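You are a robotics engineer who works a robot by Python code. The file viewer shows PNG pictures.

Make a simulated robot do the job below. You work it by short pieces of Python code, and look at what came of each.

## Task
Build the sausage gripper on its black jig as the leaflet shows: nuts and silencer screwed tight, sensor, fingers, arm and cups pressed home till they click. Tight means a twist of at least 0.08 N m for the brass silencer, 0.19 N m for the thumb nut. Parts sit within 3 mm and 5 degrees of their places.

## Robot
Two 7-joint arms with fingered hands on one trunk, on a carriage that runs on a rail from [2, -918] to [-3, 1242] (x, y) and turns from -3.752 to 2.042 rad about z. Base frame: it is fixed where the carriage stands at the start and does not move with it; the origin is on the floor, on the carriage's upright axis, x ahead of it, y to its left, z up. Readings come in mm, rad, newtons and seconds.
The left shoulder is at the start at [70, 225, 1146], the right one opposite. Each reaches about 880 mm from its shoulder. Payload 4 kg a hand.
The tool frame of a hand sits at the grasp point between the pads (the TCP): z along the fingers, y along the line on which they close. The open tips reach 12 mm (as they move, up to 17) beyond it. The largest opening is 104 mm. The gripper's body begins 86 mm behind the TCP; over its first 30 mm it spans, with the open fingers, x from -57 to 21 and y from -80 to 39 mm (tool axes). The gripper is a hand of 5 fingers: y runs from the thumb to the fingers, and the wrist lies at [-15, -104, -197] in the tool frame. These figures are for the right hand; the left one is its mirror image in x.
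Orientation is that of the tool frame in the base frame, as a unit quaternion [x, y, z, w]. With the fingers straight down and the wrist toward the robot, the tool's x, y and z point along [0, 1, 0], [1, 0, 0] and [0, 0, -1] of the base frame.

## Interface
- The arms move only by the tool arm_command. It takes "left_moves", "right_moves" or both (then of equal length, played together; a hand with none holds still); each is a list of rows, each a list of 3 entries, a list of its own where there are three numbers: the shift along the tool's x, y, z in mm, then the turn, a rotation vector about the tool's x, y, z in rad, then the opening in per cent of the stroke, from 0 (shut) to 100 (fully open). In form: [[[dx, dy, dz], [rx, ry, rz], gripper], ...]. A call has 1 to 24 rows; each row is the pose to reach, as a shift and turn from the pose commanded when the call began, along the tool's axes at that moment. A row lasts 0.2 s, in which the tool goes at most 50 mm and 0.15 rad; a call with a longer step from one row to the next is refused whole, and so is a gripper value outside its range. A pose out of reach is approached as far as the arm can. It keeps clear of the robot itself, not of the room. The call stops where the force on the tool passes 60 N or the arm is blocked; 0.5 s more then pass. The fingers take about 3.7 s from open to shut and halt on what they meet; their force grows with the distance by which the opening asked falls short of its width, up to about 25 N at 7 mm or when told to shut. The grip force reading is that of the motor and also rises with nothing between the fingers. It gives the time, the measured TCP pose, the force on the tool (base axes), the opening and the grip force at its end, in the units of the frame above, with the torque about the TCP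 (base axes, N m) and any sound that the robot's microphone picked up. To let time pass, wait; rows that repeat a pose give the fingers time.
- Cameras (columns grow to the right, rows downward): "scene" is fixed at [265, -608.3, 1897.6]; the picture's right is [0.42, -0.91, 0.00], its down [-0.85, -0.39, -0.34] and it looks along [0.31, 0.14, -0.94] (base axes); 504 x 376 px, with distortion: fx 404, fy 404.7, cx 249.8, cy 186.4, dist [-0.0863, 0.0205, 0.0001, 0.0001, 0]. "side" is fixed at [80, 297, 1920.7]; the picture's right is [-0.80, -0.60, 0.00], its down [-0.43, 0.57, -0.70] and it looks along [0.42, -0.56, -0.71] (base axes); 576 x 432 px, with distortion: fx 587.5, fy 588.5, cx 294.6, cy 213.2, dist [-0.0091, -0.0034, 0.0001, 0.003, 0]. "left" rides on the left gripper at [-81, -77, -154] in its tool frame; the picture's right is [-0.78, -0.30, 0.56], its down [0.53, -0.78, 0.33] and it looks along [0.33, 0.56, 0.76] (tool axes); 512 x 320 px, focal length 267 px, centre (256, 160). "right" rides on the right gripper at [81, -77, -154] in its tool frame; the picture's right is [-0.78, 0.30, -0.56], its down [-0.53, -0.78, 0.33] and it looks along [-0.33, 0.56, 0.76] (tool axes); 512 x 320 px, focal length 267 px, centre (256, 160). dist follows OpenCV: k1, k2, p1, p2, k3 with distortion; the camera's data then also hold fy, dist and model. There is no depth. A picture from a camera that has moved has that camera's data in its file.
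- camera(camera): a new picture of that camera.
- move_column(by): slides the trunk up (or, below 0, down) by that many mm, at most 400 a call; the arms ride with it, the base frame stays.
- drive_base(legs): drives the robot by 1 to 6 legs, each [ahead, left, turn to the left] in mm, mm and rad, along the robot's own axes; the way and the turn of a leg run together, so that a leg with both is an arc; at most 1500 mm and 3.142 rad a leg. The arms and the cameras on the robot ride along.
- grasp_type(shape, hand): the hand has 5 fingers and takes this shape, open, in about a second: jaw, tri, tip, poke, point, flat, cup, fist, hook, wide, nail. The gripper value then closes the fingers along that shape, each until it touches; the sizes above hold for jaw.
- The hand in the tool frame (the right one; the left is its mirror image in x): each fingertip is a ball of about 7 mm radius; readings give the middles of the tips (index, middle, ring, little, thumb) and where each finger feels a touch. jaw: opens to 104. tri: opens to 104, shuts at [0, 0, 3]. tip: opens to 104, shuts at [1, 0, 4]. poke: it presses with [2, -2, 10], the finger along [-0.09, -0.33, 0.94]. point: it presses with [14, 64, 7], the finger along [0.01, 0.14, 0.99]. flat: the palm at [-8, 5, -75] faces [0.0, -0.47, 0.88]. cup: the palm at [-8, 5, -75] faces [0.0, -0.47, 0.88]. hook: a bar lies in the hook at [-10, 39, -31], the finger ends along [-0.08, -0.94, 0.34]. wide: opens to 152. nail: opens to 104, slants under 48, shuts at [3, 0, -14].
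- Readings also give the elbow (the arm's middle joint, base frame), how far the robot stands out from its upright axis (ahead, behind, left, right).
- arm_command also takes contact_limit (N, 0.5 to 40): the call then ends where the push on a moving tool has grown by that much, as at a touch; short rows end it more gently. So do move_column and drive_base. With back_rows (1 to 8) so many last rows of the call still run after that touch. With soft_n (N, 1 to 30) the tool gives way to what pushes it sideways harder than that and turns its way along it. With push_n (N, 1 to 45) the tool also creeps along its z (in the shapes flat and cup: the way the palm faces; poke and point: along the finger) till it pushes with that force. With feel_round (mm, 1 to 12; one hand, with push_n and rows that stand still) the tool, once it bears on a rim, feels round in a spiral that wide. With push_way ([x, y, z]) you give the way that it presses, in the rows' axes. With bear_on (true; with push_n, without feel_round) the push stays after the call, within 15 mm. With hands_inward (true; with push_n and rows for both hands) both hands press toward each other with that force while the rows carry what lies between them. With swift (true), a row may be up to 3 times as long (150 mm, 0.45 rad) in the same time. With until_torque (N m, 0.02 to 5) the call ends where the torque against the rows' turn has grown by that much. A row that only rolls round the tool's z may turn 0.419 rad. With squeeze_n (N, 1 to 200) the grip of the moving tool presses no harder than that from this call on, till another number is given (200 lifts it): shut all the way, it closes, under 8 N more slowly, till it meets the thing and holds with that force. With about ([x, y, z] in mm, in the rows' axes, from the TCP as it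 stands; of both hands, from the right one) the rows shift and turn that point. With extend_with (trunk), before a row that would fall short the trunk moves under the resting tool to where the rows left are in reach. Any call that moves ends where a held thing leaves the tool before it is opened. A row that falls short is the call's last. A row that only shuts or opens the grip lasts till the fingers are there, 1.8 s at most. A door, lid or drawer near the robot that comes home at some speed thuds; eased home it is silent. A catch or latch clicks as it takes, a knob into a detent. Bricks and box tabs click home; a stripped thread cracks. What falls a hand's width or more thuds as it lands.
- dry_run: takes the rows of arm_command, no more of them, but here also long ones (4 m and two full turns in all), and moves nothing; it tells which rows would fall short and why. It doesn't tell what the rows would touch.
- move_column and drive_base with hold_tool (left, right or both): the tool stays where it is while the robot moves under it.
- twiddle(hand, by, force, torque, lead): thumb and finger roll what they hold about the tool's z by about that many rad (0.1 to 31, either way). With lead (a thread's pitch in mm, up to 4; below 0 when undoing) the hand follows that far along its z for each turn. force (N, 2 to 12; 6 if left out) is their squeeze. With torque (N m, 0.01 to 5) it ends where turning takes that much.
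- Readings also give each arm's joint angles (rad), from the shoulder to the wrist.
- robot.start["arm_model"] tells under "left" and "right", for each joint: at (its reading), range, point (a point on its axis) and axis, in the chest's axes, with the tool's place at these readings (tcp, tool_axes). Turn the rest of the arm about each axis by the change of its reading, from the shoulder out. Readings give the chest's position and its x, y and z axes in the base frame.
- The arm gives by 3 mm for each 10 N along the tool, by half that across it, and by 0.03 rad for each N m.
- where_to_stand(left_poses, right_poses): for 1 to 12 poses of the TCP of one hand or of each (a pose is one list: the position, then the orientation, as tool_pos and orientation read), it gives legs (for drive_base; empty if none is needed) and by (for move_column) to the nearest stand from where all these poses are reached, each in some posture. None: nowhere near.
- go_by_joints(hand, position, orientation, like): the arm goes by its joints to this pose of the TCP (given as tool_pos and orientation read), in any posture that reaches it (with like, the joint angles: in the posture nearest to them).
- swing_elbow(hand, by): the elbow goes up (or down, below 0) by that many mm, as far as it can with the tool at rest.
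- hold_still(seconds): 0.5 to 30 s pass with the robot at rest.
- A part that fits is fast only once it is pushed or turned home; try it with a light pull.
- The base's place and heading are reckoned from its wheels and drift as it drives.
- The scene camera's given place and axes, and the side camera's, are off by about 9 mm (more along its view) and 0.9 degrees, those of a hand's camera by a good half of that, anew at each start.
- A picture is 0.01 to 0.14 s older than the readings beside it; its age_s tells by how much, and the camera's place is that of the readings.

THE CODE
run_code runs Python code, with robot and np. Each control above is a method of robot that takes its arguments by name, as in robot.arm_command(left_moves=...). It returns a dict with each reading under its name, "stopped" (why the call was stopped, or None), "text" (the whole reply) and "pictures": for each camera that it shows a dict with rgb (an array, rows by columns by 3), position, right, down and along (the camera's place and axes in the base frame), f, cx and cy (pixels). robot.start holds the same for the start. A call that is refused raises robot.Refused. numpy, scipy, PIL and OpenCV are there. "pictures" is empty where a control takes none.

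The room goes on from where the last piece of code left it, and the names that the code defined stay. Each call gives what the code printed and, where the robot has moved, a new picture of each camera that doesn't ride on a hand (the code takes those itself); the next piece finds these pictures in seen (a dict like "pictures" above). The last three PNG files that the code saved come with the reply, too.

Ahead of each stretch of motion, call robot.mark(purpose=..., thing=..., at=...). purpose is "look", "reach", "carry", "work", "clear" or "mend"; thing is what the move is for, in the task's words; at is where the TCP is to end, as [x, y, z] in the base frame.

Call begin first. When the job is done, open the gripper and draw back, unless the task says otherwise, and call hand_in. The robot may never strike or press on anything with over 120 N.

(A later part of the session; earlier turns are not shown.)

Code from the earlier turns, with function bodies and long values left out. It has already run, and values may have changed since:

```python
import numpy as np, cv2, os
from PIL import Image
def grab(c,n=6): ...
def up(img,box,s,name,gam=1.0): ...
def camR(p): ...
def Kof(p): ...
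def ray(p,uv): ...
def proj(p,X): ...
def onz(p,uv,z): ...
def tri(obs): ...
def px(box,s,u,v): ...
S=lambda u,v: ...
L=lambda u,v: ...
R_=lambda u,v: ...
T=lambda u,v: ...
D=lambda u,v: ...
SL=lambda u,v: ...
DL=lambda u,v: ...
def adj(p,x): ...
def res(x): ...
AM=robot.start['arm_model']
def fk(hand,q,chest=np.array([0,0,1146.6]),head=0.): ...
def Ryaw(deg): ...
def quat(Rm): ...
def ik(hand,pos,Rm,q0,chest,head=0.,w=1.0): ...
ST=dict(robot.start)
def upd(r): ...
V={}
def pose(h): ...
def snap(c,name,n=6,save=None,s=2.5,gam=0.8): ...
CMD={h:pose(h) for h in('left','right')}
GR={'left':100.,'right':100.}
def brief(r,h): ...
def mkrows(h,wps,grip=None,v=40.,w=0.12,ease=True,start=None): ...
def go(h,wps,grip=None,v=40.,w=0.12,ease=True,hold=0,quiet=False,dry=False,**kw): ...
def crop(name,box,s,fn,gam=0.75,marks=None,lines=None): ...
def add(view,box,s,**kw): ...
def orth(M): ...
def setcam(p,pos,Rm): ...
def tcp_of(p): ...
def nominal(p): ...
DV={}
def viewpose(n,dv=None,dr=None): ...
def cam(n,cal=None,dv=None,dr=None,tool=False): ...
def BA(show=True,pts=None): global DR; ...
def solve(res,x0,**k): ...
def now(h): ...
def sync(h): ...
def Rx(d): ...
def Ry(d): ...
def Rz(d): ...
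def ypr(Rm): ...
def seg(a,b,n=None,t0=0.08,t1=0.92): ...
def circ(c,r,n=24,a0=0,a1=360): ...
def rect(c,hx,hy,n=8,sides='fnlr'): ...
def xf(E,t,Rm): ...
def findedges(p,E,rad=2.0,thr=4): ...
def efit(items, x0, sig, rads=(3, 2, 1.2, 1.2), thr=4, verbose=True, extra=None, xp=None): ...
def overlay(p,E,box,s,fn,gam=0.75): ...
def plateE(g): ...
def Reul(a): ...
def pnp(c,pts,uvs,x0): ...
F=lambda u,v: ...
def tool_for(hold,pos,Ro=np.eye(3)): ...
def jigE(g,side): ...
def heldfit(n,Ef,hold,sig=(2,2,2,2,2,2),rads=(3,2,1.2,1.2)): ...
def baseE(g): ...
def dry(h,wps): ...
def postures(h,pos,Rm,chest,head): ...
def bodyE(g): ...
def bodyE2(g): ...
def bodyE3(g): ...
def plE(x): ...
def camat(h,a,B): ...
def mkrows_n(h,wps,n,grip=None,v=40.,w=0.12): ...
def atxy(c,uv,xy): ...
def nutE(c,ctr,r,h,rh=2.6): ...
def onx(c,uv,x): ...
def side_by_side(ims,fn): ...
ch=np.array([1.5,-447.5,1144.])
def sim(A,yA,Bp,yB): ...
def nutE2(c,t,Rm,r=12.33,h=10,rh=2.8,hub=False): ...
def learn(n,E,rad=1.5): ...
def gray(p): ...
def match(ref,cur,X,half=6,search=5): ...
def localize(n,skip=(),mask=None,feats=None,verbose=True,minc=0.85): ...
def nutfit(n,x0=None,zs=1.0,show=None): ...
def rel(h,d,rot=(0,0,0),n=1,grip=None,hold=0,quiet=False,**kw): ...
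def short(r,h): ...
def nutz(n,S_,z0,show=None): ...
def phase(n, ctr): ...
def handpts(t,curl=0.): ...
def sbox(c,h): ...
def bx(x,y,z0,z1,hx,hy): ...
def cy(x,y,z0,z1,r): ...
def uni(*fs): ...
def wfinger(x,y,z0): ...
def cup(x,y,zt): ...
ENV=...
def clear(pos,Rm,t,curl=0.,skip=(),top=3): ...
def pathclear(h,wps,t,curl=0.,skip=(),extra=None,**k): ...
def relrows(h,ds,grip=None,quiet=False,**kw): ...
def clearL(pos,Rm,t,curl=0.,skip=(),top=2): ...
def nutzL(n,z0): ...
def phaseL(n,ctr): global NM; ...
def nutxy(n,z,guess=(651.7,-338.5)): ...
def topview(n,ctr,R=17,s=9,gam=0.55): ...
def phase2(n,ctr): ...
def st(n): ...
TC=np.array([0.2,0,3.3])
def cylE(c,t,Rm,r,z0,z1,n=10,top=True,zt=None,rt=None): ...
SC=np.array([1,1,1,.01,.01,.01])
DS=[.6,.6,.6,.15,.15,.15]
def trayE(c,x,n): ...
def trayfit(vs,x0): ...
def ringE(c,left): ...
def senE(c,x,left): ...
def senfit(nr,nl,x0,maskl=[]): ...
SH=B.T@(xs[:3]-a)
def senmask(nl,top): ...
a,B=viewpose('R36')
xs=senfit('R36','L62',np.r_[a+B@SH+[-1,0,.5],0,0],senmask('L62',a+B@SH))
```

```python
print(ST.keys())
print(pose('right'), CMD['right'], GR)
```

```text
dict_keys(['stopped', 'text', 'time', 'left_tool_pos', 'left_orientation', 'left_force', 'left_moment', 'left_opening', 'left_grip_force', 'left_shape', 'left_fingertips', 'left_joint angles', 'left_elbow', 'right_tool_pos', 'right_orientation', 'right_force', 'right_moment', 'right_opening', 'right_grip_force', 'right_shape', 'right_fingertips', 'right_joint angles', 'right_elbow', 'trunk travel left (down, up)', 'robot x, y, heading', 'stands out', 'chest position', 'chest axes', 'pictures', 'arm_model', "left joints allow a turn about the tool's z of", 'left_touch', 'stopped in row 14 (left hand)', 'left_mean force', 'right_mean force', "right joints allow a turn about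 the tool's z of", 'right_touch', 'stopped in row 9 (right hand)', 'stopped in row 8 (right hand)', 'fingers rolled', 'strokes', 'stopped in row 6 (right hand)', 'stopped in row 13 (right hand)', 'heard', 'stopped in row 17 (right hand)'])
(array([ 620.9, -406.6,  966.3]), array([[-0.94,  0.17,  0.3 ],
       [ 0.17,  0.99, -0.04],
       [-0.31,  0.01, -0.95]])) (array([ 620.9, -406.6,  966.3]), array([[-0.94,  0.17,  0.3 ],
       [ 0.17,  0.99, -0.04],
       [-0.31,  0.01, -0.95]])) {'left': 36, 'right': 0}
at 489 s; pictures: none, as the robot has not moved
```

```python
print(list(V.keys())[-12:])
snap('scene','S70'); snap('side','D70'); snap('left','L70'); DV['L70']=DV['L61']; snap('right','R70')
side_by_side([crop('S70',(0,0,504,376),2,None),crop('D70',(0,0,576,376),2,None)],'a.png')
side_by_side([crop('L70',(0,0,512,320),2,None),crop('R70',(0,0,512,320),2,None)],'b.png')
```

```text
['R31', 'R32', 'R33', 'R34', 'R35', 'L61', 'R36', 'L62', 'R37', 'L63', 'L64', 'R38']
at 489 s; pictures: none, as the robot has not moved
```

View a.png

```text
The path a.png is not an absolute path, it should start with `/`. Maybe you meant /a.png?
```

```python
import os
print(os.getcwd(), [f for f in os.listdir('.') if f.endswith('.png')])
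side_by_side([crop('S70',(0,0,504,376),2,None),crop('D70',(0,0,576,376),2,None)],'a.png')
side_by_side([crop('L70',(0,0,512,320),2,None),crop('R70',(0,0,512,320),2,None)],'b.png')
print(list(V.keys()))
```

```text
/workdir/runs/start0 ['left0.png', 'a.png', 'c.png', 'side0.png', 'right0.png', 'scene0.png', 'b.png']
['L1', 'R1', 'S1', 'D1', 'L2', 'L3', 'S', 'D', 'L0', 'R0', 'L4', 'L5', 'L6', 'L7', 'L8', 'L9', 'L10', 'L11', 'S11', 'D11', 'L12', 'L13', 'L14', 'L15', 'L16', 'L17', 'L18', 'R2', 'S18', 'D18', 'R3', 'R4', 'R5', 'R6', 'R7', 'L19', 'R8', 'R9', 'L20', 'R10', 'R11', 'R12', 'R13', 'R14', 'L21', 'R15', 'R16', 'R17', 'R18', 'R19', 'R20', 'R21', 'R22', 'R23', 'R24', 'R25', 'R26', 'L22', 'R27', 'L23', 'R28', 'L24', 'L25', 'R29', 'L26', 'L27', 'L28', 'L29', 'S29', 'D29', 'L30', 'L31', 'L32', 'L33', 'L34', 'L35', 'L36', 'L37', 'L38', 'L39', 'L40', 'L41', 'L42', 'L43', 'L44', 'L45', 'L46', 'L47', 'L48', 'L49', 'L50', 'L51', 'L52', 'L53', 'L54', 'L55', 'L56', 'L57', 'L59', 'L60', 'R30', 'R31', 'R32', 'R33', 'R34', 'R35', 'L61', 'R36', 'L62', 'R37', 'L63', 'L64', 'R38', 'S70', 'D70', 'L70', 'R70']
at 489 s; pictures: none, as the robot has not moved
```

View /workdir/runs/start0/a.png

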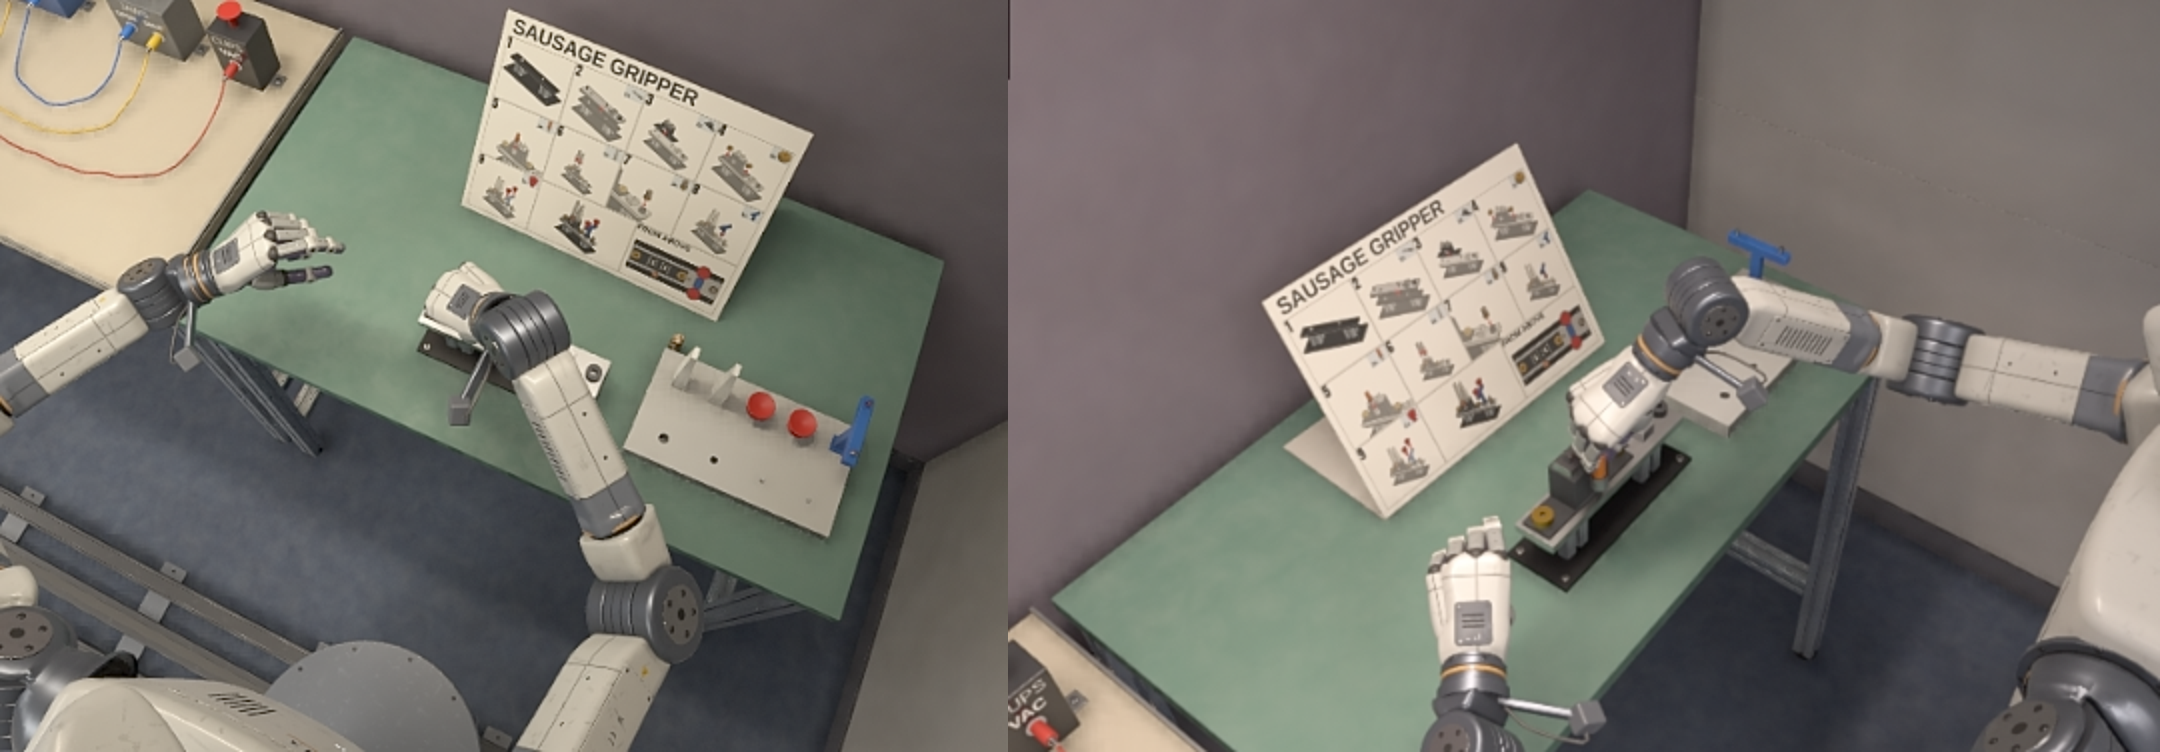

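View /workdir/runs/start0/b.png

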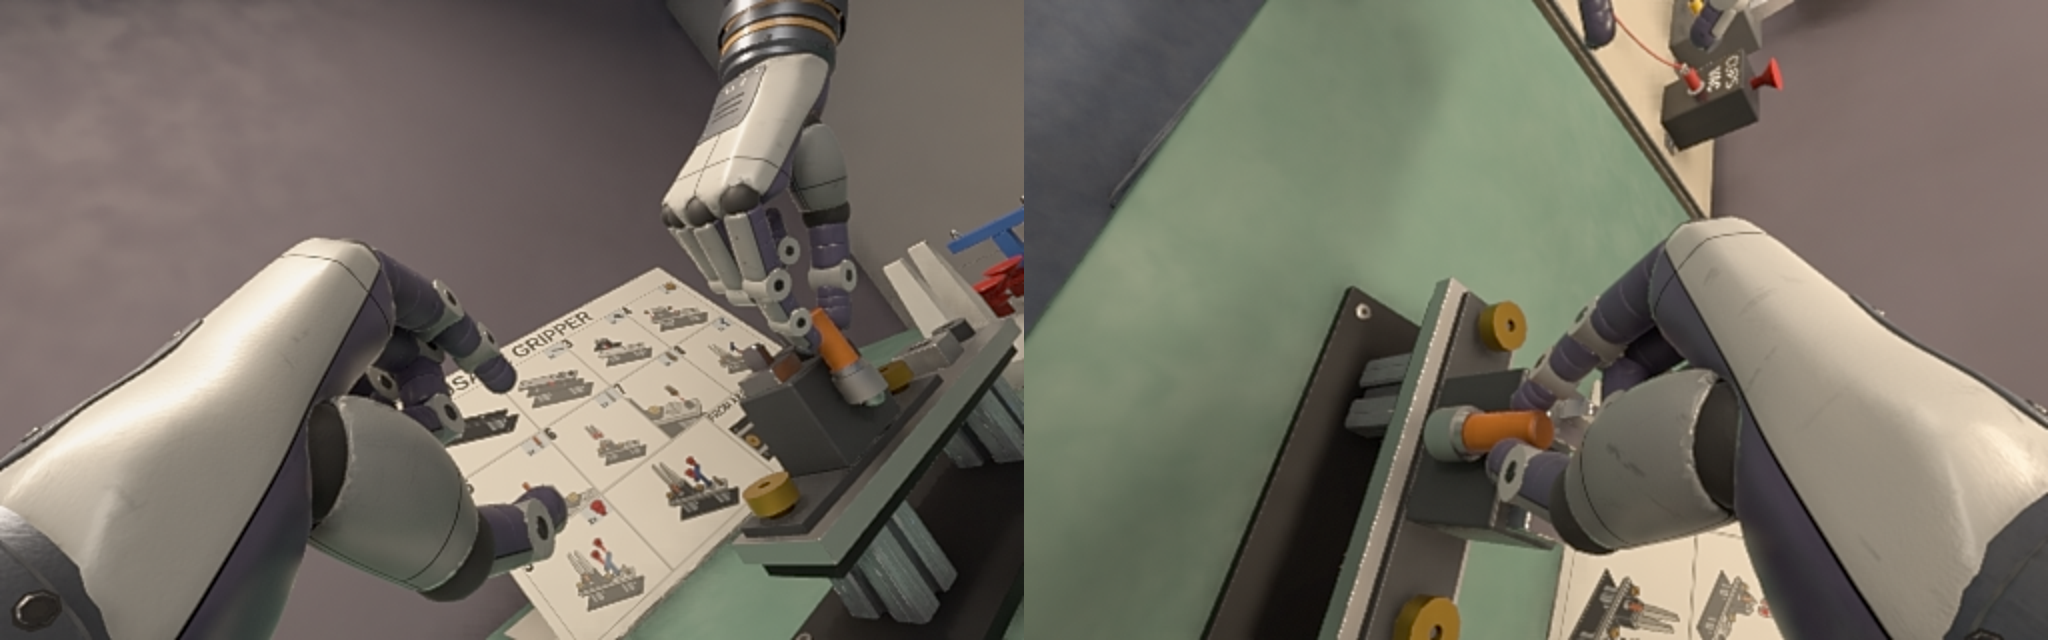

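```python
print(TC, list(ENV))
Rwf=Ryaw(90)@Ry(-15)
WF1=np.array([711.3,-676.2,949.5]); WF2=np.array([711.5,-731.1,949.5])
PG1=np.array([651.3,-387.3,956.8]); PG2=np.array([651.2,-423.3,956.8])
for dep in(10,13,16,19):
    p1=WF1-[0,0,dep]-Rwf@TC
    ENV['t1']=wfinger(PG1[0],PG1[1],956.8)
    q2=PG2+[0,0,105-dep]-Rwf@TC
    print(dep,'pick',clear(p1,Rwf,20,skip=('t1',)),'\n   shut',clear(p1,Rwf,11.5,skip=('t1',)),'\n   place2',clear(q2,Rwf,11.3,top=1),clear(q2,Rwf,14,top=1),clear(q2,Rwf,15.5,top=1))
    del ENV['t1']
sync('right')
p0=CMD['right'][0]
hov=WF1+[0,0,22]-Rwf@TC
wps=[(p0+[0,0,12],CMD['right'][1]),(p0+[0,-4,36],CMD['right'][1]),(np.array([670,-560,1010]),Rwf),(hov+[-2,8,18],Rwf),(hov,Rwf)]
print(pathclear('right',wps,20.5,skip=('sensor',)))
go('right',wps,grip=26,dry=True)
c=camat('right',hov,Rwf); print(proj(c,[WF1,WF1-[0,0,105],WF2,WF2-[0,0,105],[766.2,-653,856]]))
```

```text
[0.2 0.  3.3] ['block', 'jaws', 'peg1', 'peg2', 'ring', 'flange', 'plate', 'sock', 'port', 'nutB', 'wf1', 'wf2', 'cup1', 'cup2', 'tray', 'arm', 'sensor', 'sil', 'table', 'nutA']
10 pick [(7.4, 'wf1', 'thumb'), (11.6, 'wf2', 'thumb'), (85.1, 'cup1', 'thumb')] 
   shut [(-1.0, 'wf1', 'thumb'), (17.9, 'wf2', 'thumb'), (86.6, 'tray', 'thumb')] 
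   place2 [(1.1, 't1', 'index')] [(-0.4, 't1', 'index')] [(-1.4, 't1', 'index')]
13 pick [(7.4, 'wf1', 'thumb'), (10.6, 'wf2', 'thumb'), (83.2, 'cup1', 'thumb')] 
   shut [(-1.1, 'wf1', 'thumb'), (16.6, 'wf2', 'thumb'), (83.6, 'tray', 'thumb')] 
   place2 [(0.1, 't1', 'index')] [(-1.6, 't1', 'index')] [(-2.5, 't1', 'index')]
16 pick [(7.4, 'wf1', 'thumb'), (9.5, 'wf2', 'thumb'), (80.6, 'tray', 'thumb')] 
   shut [(-1.1, 'wf1', 'thumb'), (15.3, 'wf2', 'thumb'), (80.6, 'tray', 'thumb')] 
   place2 [(-1.1, 't1', 'index')] [(-2.7, 't1', 'index')] [(-3.6, 't1', 'index')]
19 pick [(7.2, 'wf1', 'thumb'), (8.6, 'wf2', 'thumb'), (77.6, 'tray', 'thumb')] 
   shut [(-1.1, 'wf1', 'thumb'), (14.1, 'wf2', 'thumb'), (77.6, 'tray', 'thumb')] 
   place2 [(-2.3, 't1', 'index')] [(-3.8, 't1', 'index')] [(-4.5, 't1', 'index')]
((9.9, 'jaws', 'index'), [621.0, -406.0, 973.0])
10 every row is in reach
right fingertips at the last pose, as now bent (base frame): [[711.0, -666.0, 972.0], [703.0, -678.0, 1035.0], [718.0, -680.0, 1046.0], [728.0, -681.0, 1055.0], [710.0, -689.0, 973.0]]
[[228.39 215.72]
 [158.96 221.18]
 [198.24 292.12]
 [128.52 276.5 ]
 [212.56 225.91]]
at 489 s; pictures: scene, side
```

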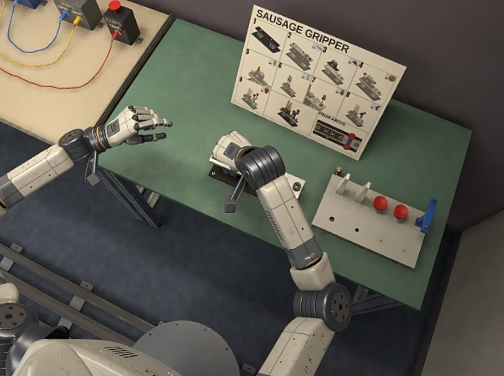

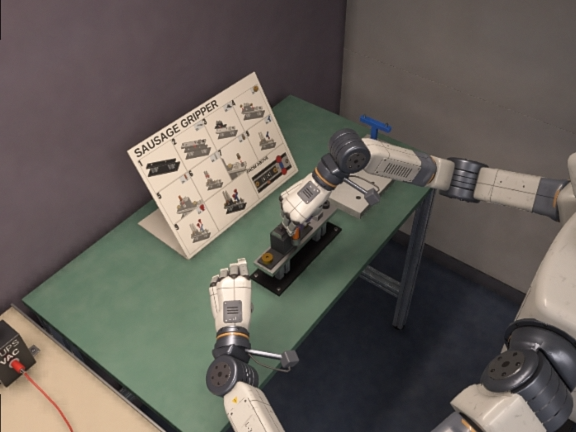

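```python
for tl in (0,-8,-15):
    Rwf=Ryaw(0)@Ry(tl); dep=15
    p1=WF1-[0,0,dep]-Rwf@TC
    ENV['t1']=wfinger(PG2[0],PG2[1],956.8)
    q1=PG1+[0,0,105-dep]-Rwf@TC; q2=PG2+[0,0,105-dep]-Rwf@TC
    print(tl,'pick',clear(p1,Rwf,22.5,skip=('t1',)),'\n   place',clear(q1,Rwf,16),clear(q1,Rwf,22.5,top=1))
    del ENV['t1']
    dry('right',[(p1+[0,0,40],Rwf),(p1,Rwf),(q2+[0,0,40],Rwf),(q2,Rwf),(q1+[0,0,40],Rwf),(q1,Rwf)])
    c=camat('right',p1+[0,0,35],Rwf); print(proj(c,[WF1,WF1-[0,0,105],WF2,WF2-[0,0,105],[766.2,-653,856]]).round().tolist())
    c=camat('right',q2+[0,0,18],Rwf); print(proj(c,[PG2,PG2+[0,0,18],PG1,[621,-405,971]]).round().tolist())
print(ST['right_joint angles'], AM['right']['range'])
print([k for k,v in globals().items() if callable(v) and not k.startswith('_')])
```

```text
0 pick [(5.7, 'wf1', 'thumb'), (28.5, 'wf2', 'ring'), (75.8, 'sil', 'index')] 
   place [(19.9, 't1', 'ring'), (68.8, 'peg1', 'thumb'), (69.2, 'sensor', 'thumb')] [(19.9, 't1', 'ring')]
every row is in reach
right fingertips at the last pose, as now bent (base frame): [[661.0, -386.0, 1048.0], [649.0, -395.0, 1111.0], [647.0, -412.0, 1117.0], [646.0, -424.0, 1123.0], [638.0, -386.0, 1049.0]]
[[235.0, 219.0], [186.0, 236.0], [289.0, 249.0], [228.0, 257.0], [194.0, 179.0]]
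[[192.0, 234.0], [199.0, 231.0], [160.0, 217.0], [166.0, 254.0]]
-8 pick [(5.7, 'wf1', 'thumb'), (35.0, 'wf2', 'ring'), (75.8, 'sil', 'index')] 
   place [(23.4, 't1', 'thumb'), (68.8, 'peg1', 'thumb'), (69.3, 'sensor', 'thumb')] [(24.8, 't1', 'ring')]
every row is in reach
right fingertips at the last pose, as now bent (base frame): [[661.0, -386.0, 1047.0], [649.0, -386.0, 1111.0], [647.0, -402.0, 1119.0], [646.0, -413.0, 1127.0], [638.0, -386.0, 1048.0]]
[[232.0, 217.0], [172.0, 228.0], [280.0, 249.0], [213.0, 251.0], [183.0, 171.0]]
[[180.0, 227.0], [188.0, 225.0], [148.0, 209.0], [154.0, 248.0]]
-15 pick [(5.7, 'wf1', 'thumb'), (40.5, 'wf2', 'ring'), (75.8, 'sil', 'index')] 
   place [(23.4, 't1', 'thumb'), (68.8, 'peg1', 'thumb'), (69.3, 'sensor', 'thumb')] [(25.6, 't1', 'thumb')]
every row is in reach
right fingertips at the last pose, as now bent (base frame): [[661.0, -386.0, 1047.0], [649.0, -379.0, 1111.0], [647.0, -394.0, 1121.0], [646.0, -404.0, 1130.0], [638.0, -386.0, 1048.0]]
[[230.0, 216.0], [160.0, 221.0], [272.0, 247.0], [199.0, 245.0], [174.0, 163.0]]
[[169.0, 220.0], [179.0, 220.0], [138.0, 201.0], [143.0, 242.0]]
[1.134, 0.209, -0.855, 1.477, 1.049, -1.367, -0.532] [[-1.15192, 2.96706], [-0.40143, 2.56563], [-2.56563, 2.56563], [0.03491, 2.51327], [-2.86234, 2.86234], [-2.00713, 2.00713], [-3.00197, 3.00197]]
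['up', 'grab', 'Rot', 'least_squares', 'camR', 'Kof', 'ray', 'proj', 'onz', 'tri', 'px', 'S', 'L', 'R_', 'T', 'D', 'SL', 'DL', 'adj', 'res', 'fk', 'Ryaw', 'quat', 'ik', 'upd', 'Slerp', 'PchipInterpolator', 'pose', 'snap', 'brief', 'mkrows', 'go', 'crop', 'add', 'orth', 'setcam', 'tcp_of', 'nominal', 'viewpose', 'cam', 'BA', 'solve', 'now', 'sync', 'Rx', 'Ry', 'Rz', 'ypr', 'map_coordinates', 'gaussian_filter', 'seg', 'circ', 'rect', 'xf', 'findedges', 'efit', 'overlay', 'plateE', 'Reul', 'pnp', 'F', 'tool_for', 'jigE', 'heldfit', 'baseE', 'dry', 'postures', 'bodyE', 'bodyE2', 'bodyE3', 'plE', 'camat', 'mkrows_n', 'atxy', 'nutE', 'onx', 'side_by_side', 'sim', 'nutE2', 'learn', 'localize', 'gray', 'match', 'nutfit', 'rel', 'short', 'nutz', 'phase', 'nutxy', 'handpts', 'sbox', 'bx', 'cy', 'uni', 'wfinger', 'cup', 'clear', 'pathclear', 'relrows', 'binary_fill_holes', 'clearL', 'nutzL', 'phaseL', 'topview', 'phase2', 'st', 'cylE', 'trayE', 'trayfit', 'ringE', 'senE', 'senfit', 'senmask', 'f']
at 489 s; pictures: scene, side
```

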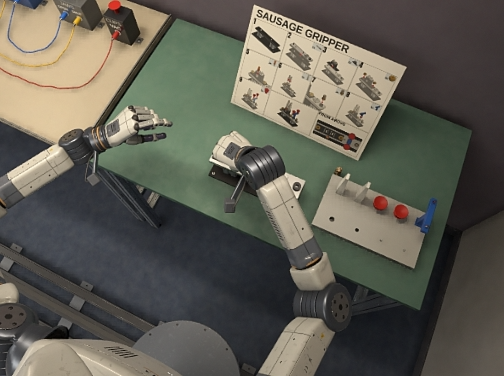

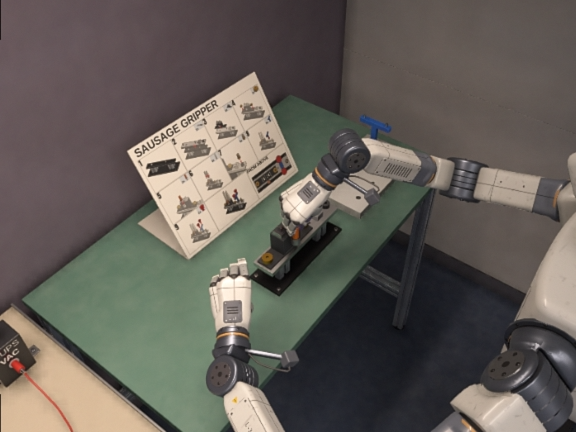

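```python
Rwf=Ryaw(0)@Ry(-12)
p0,Rs=pose('right')
robot.mark(purpose='clear',thing='sensor',at=(p0+[0,0,30]).tolist())
r=relrows('right',[[0,0,0],[0,0,4],[0,0,14],[0,0,28]],grip=30)
sync('right'); p0,Rs=CMD['right']
hov=WF1+[0,0,14]-Rwf@TC
robot.mark(purpose='reach',thing='first white finger',at=(WF1-[0,0,15]-Rwf@TC).tolist())
wps=[(p0+[5,-20,14],Ryaw(72)@Ry(-16)),(hov+[-4,14,28],Ryaw(5)@Ry(-12)),(hov,Rwf)]
print(pathclear('right',wps,22.5))
r=go('right',wps,grip=30,hold=1)
snap('right','R71',save='a.png'); snap('left','L71'); DV['L71']=DV['L61']
crop('L71',(350,90,512,260),6,'b.png')
```

```text
time: 491.0 | tool_pos: [620.8, -404.0, 995.7] | force: [-0.5, 0.6, 0.8] | moment: [-0.03, 0.01, -0.02] | opening: 32.9 | grip_force: 0.2 | shape: tip | fingertips: [[0.8, 23.1, 4.8], [-9.0, -4.4, -48.2], [-24.8, -6.6, -56.1], [-36.5, -9.2, -61.9], [0.3, -24.8, 3.0]]
((11.8, 'wf1', 'thumb'), [711.0, -676.0, 967.0])
time: 493.9
right_tool_pos: [712.2, -677.4, 966.5]
right_orientation: [0.705, 0.701, -0.073, 0.073]
right_force: [0.0, -0.2, 0.5]
right_moment: [0.0, 0.0, 0.03]
right_opening: 32.9
right_grip_force: 0.0
right_shape: tip
right_fingertips: [[0.8, 23.1, 4.8], [-9.0, -4.4, -48.2], [-24.8, -6.6, -56.1], [-36.5, -9.2, -61.9], [0.3, -24.8, 3.0]]
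right_joint angles: [1.143, 0.447, -0.749, 1.368, 0.497, -1.58, 0.429]
right_elbow: [361.3, -806.1, 1023.1]
right joints allow a turn about the tool's z of: [1.222, -1.571]
chest position: [0.8, -447.1, 1141.3]
stopped: None | err [ 0.9  -1.69 -0.27] [ 0.14 -0.03 -0.32]
at 494 s; pictures: scene, side, a.png, b.png
```

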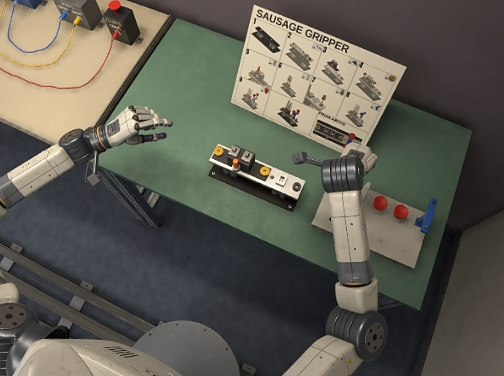

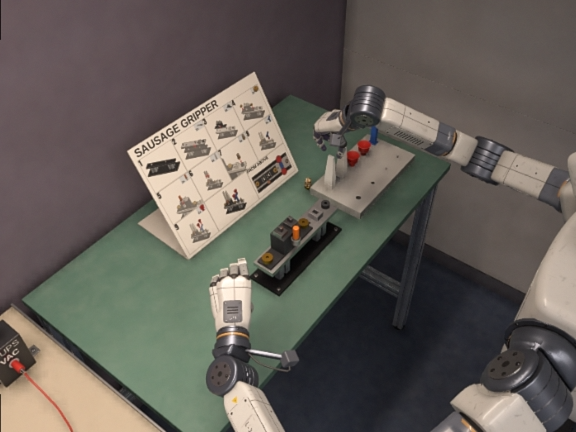

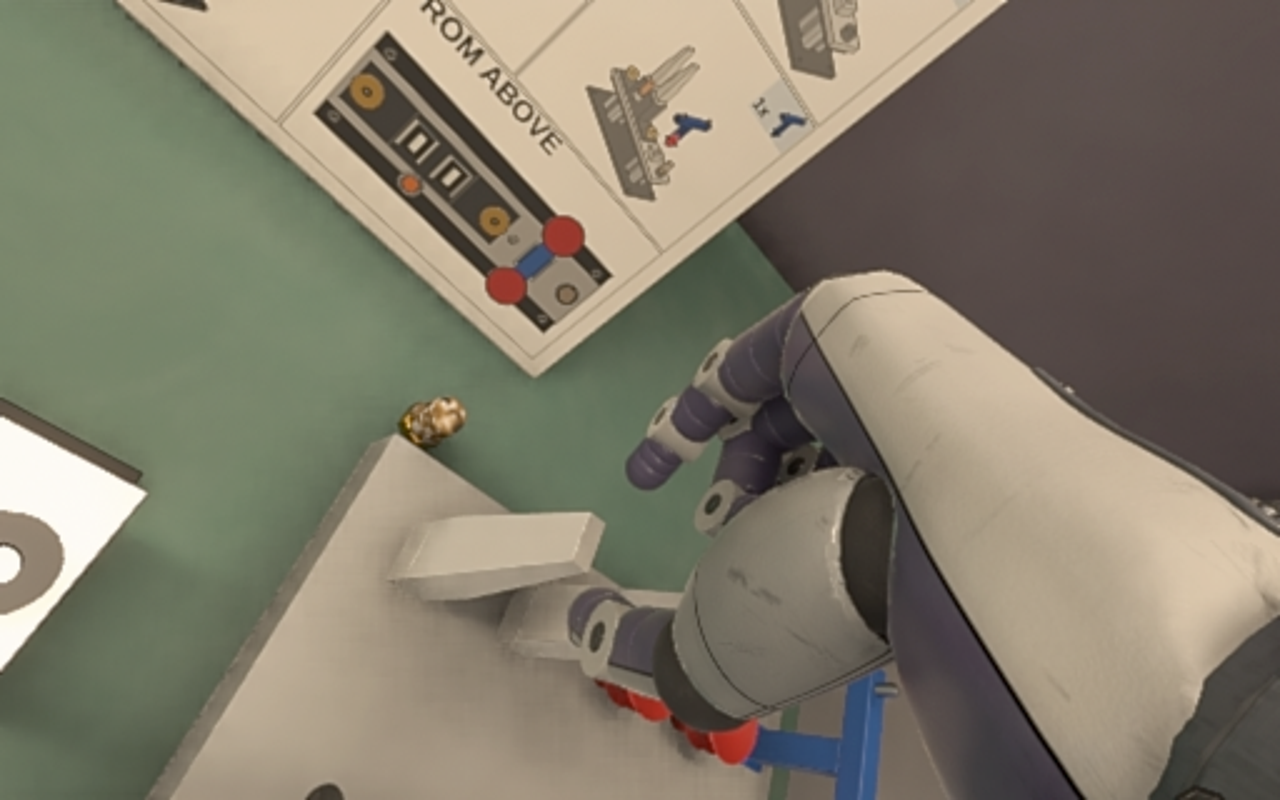

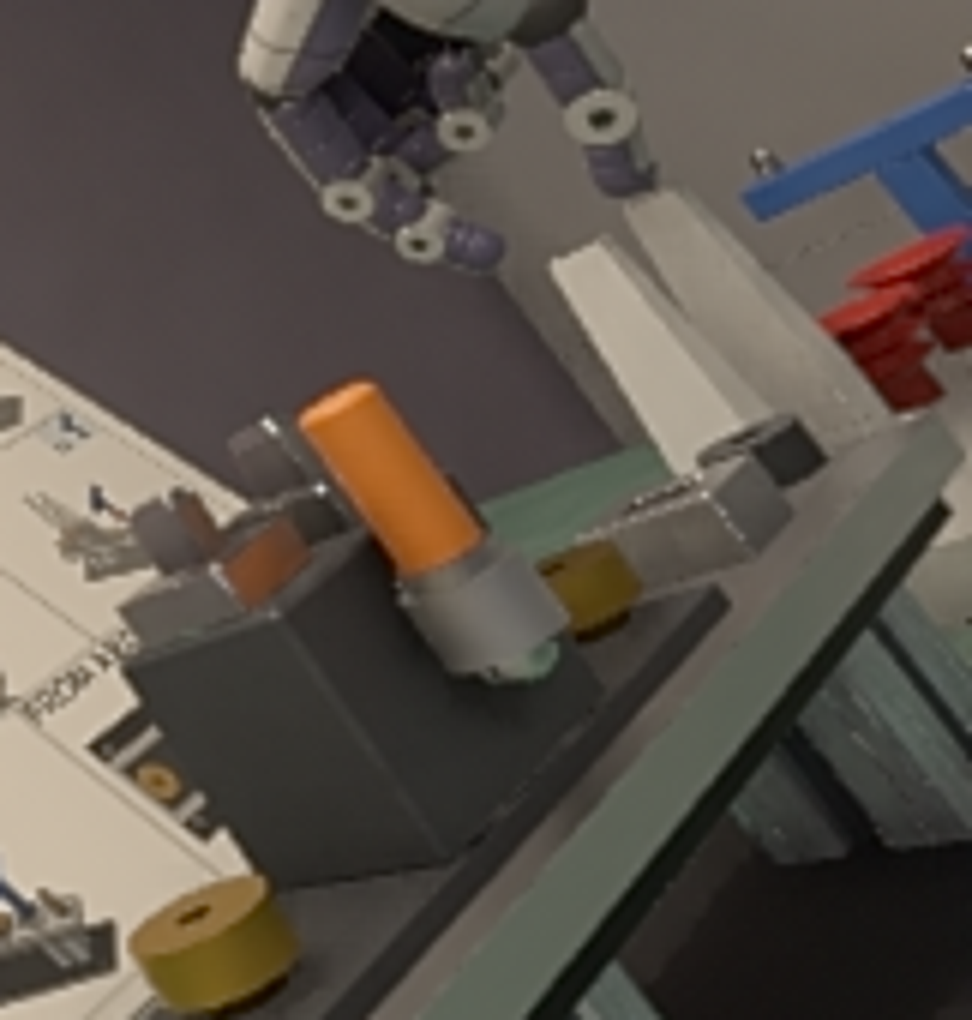

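```python
def wfV(s):
    bx_,by_,h0,tx,ty,H=s
    return {(i,j,k):np.array([i*(bx_ if k<2 else tx),j*(by_ if k<2 else ty),(0,h0,H)[k]]) for i in(-1,1) for j in(-1,1) for k in range(3)}
def wfL(s):
    v=wfV(s); L=[]
    for k in range(3): L.append(np.array([v[-1,-1,k],v[-1,1,k],v[1,1,k]]+([v[1,-1,k],v[-1,-1,k]] if k==2 else [])))
    for ij in((-1,-1),(-1,1),(1,1)): L.append(np.array([v[ij+(k,)] for k in range(3)]))
    return L
WS=np.array([11,9,13,8.25,3.5,105.])
c=cam('R71')
a=crop('R71',(145,190,255,255),11,None,0.9)
b=crop('R71',(145,190,255,255),11,None,0.9,lines=[proj(c,l+WF1-[0,0,105]) for l in wfL(WS)])
Image.fromarray(np.vstack([a,b])).save('a.png')
crop('R71',(120,5,290,140),8,'b.png',0.9)
crop('R71',(150,148,196,188),20,'c.png',0.8);
```

```text
at 494 s; pictures: a.png, b.png, c.png
```

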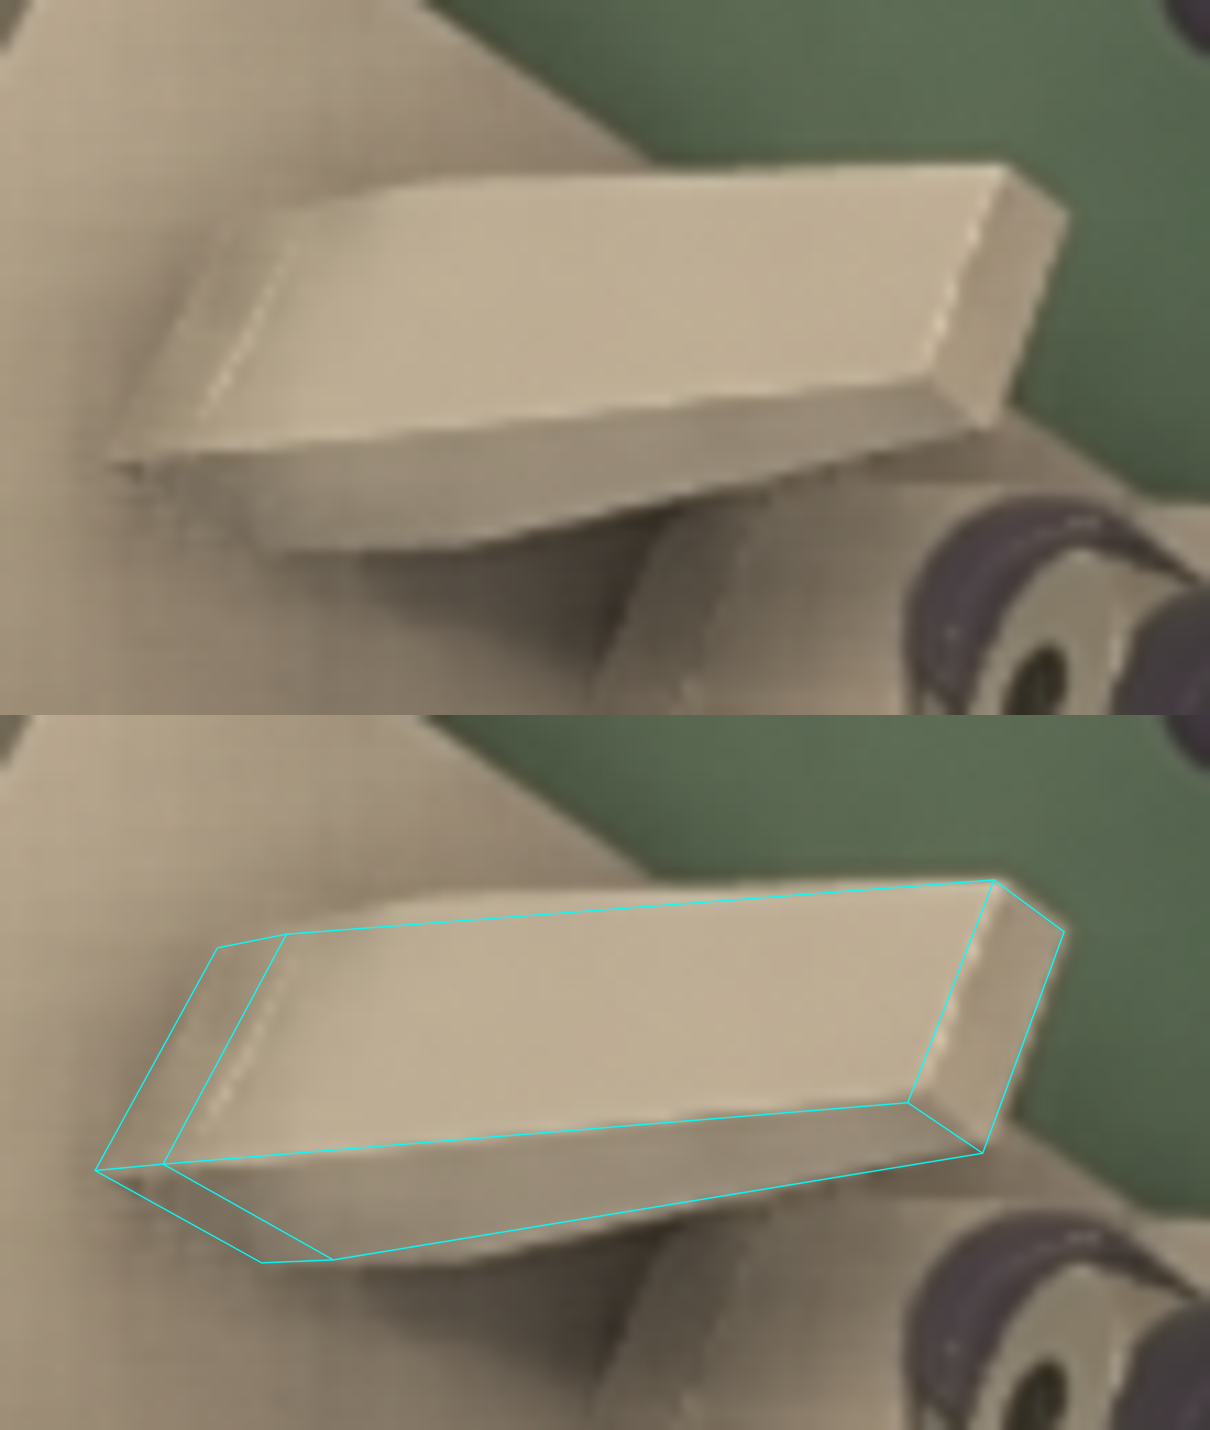

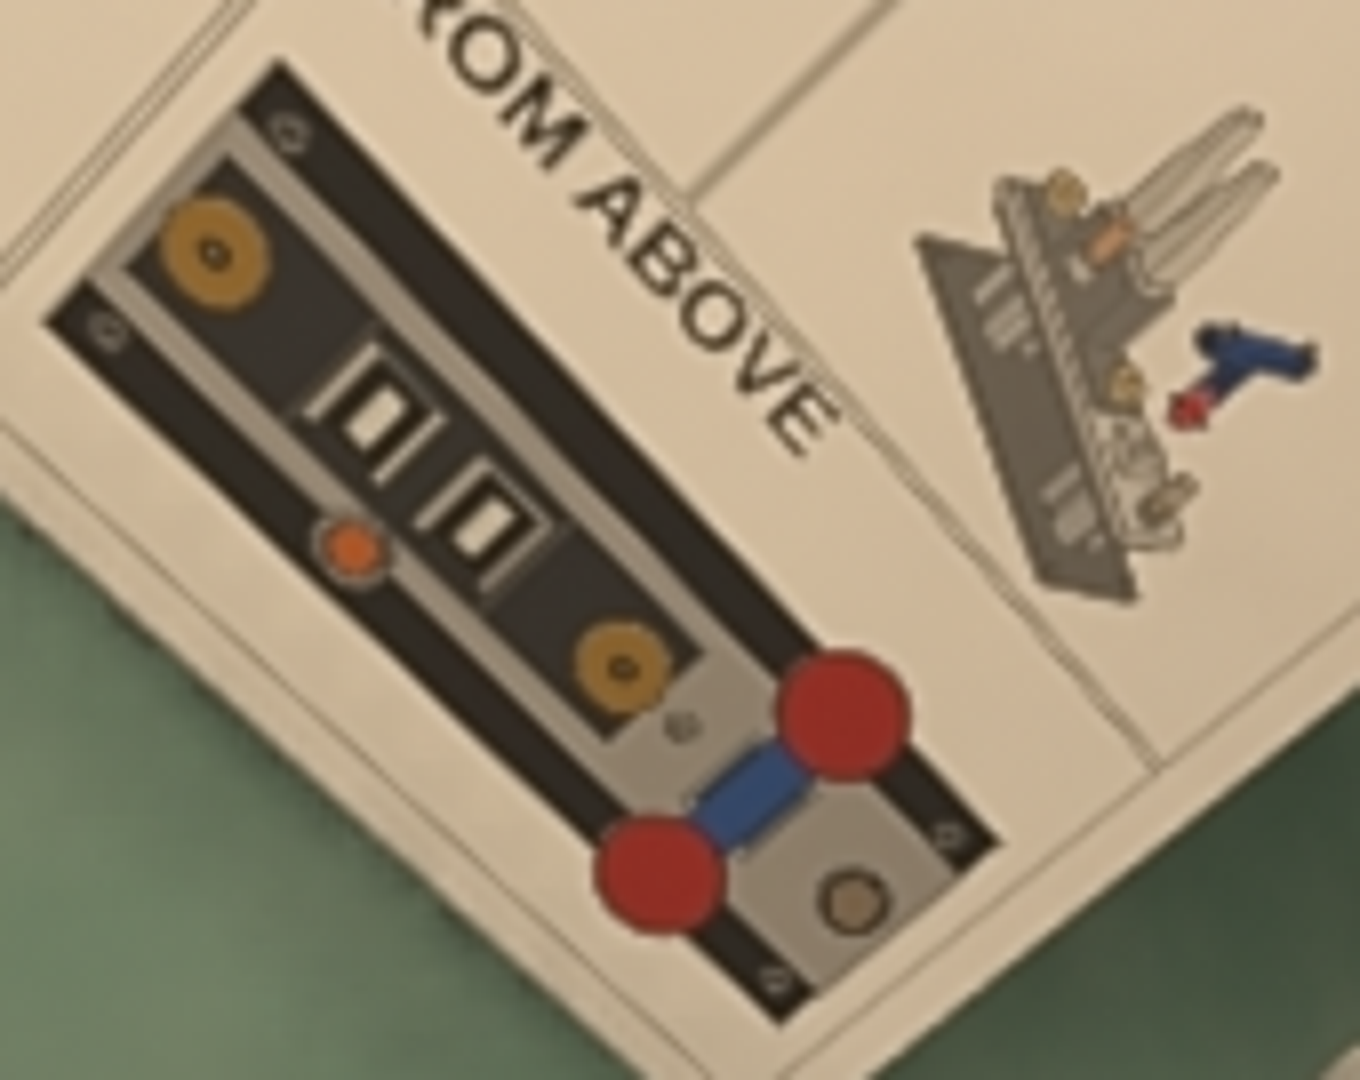

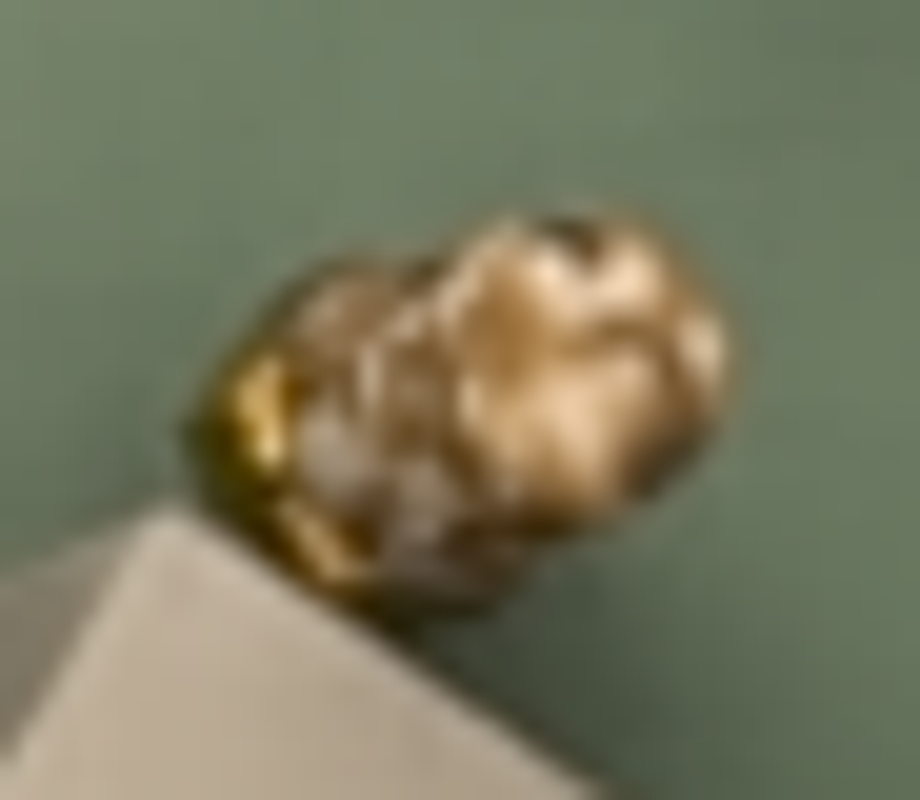

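```python
def wfE(c,t,Rm,s,n=8,bottom=True,zmax=None):
    v=wfV(s); o=Rm.T@(c['position']-t); sx=1 if o[0]>0 else -1; sy=1 if o[1]>0 else -1; E=[]
    for ij in((sx,-sy),(sx,sy),(-sx,sy)):
        E.append(seg(v[ij+(0,)],v[ij+(1,)],n)); E.append(seg(v[ij+(1,)],v[ij+(2,)],2*n))
    if bottom: E+= [seg(v[sx,-sy,0],v[sx,sy,0],n),seg(v[-sx,sy,0],v[sx,sy,0],n)]
    E+=[seg(v[sx,-sy,2],v[-sx,-sy,2],n,.15,.85),seg(v[-sx,sy,2],v[-sx,-sy,2],4,.25,.75)]
    E=np.vstack(E)
    if zmax: E=E[E[:,2]<zmax]
    return xf(E,t,Rm)
ims=[]
for n in ['R2','R3','R4','R30','R31','R32','R33']:
    c=cam(n); u=proj(c,[WF1,WF1-[0,0,105],WF2,WF2-[0,0,105]]); print(n,c['position'].round(),u.round().tolist(),DV.get(n))
vs=['R2','R30','R31']
for n in vs:
    c=cam(n); u=proj(c,[WF1,WF1-[0,0,105],WF2,WF2-[0,0,105]]).mean(0).astype(int)
    ims.append(overlay(c,np.vstack([wfE(c,w-[0,0,105],np.eye(3),[11,9,38,8,3.5,106]) for w in(WF1,WF2)]),(u[0]-65,u[1]-65,u[0]+65,u[1]+65),5,None))
side_by_side(ims,'a.png')
```

```text
R2 [ 574. -681. 1120.] [[137.0, 68.0], [115.0, 130.0], [207.0, 100.0], [168.0, 148.0]] [ 0.44 -0.04 -0.01  0.    0.   -0.  ]
R3 [ 644. -721. 1038.] [[-270.0, 24.0], [-70.0, 178.0], [67.0, 56.0], [65.0, 163.0]] [-0.7  -0.3  -0.29 -0.    0.   -0.  ]
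R4 [ 646. -718. 1014.] [[-412.0, -102.0], [-84.0, 162.0], [80.0, 1.0], [70.0, 149.0]] None
R30 [ 622. -817. 1023.] [[196.0, -144.0], [103.0, -10.0], [219.0, -25.0], [118.0, 67.0]] [ 0.13 -0.47  0.4  -0.    0.   -0.  ]
R31 [ 624. -819.  995.] [[237.0, -215.0], [118.0, -38.0], [265.0, -75.0], [133.0, 47.0]] [0.24 1.1  0.08 0.   0.   0.  ]
R32 [ 624. -820.  995.] [[238.0, -219.0], [118.0, -40.0], [266.0, -79.0], [134.0, 45.0]] None
R33 [ 624. -820.  995.] [[238.0, -218.0], [118.0, -40.0], [266.0, -78.0], [134.0, 45.0]] None
at 494 s; pictures: a.png
```

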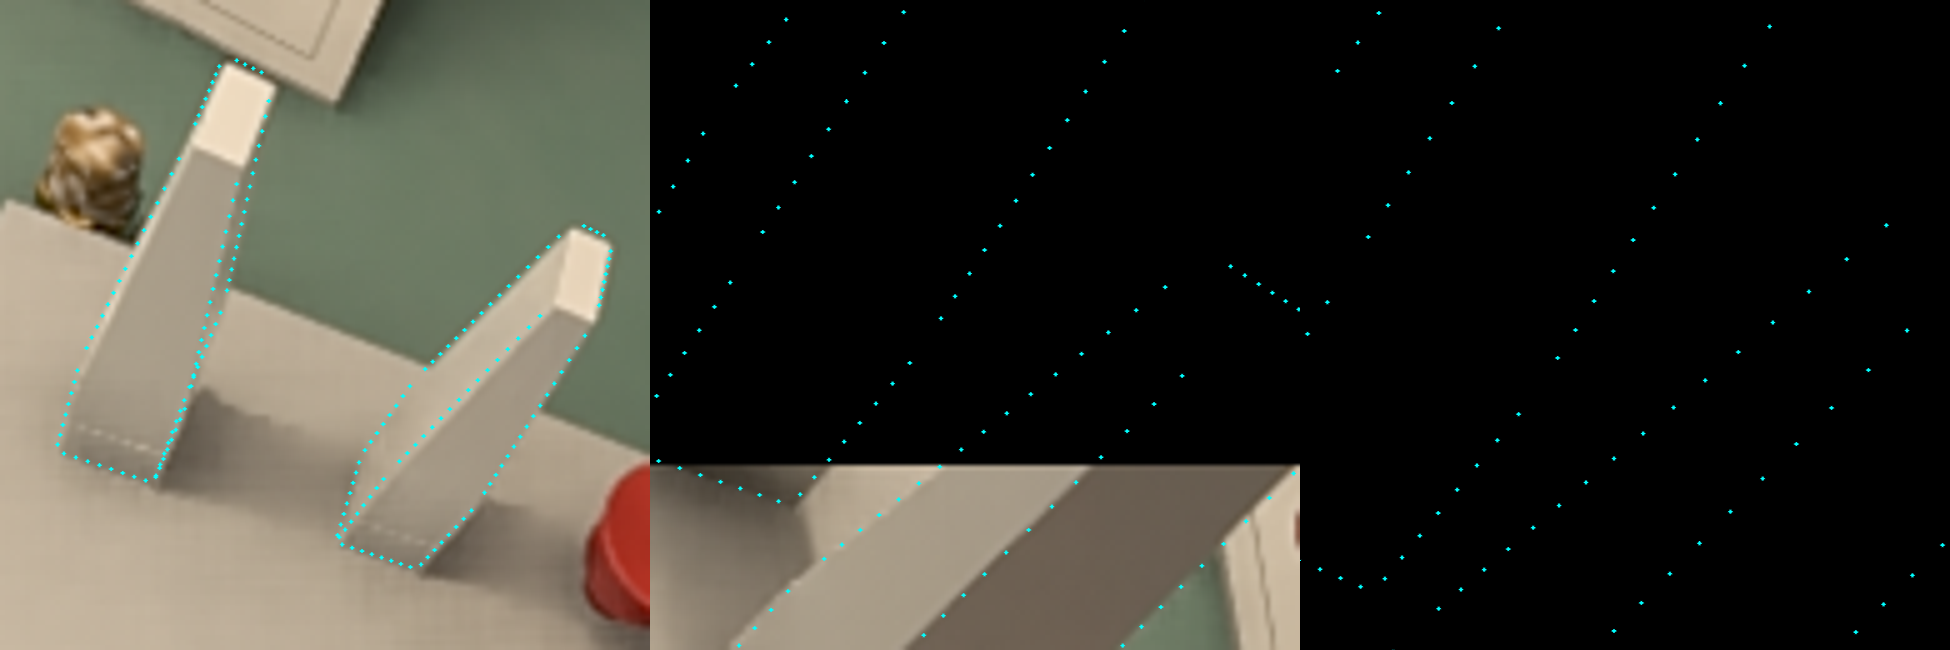

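```python
vs=['R2','R30','R3','R71']
for n in vs: V[n]['mask']=[]; V[n]['eg']=1.0
cf={n:(lambda x,i=i,n=n:cam(n,dv=x[13+6*i:19+6*i]*SC)) for i,n in enumerate(vs)}
def EE(x,n):
    c=cf[n](x); s=x[7:13]; E=[]
    if n in('R2','R71'): E.append(wfE(c,np.r_[x[0:2],x[6]],Rz(x[2]),s))
    if n!='R71': E.append(wfE(c,np.r_[x[3:5],x[6]],Rz(x[5]),s))
    return np.vstack(E)
x0=np.r_[WF1[:2],0,WF2[:2],0,844.5,11,9,38,8,3.5,106,np.zeros(24)]
x=efit([(cf[n],lambda x,n=n:EE(x,n)) for n in vs],x0,np.r_[2,2,3,2,2,3,.5,1,1,5,1,1,2,DS*4],rads=(2.5,1.5,1,1),thr=2.5)
for i,n in enumerate(vs):
    if n=='R71': DV[n]=x[13+6*i:19+6*i]*SC
WS=x[7:13].copy(); XW=x.copy()
side_by_side([overlay(cf['R71'](x),EE(x,'R71'),(145,170,255,270),8,None),overlay(cf['R2'](x),EE(x,'R2'),(100,55,220,155),8,None)],'a.png')
a,B=viewpose('R71'); print(a,ypr(B@Rwf.T),now('right')[0])
```

```text
fit [ 711.58 -676.23    0.53  711.7  -730.96    0.8   844.47   11.93    8.88   33.91    7.94    3.41  104.7     0.47    0.51    0.12    0.25    0.08   -0.01
    0.1    -0.62    1.08   -0.     -0.04    0.04   -0.36   -0.02   -0.22   -0.14   -0.01    0.03   -0.25    0.12   -0.93    0.06   -0.09   -0.02] 
 sd [0.36 0.31 0.16 0.35 0.31 0.09 0.42 0.04 0.03 0.41 0.05 0.02 0.26 0.37 0.32 0.4  0.06 0.12 0.13 0.34 0.39 0.39 0.11 0.11 0.14 0.34 0.31 0.32 0.04 0.13 0.13
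 0.34 0.41 0.38 0.12 0.1  0.15] 
 n/med [(195, 0.13), (74, 0.12), (100, 0.14), (98, 0.12)]
[ 712.67 -676.95  965.81] [ 89.68  -0.15 179.92] [ 712.91 -677.07  966.75]
at 494 s; pictures: a.png
```

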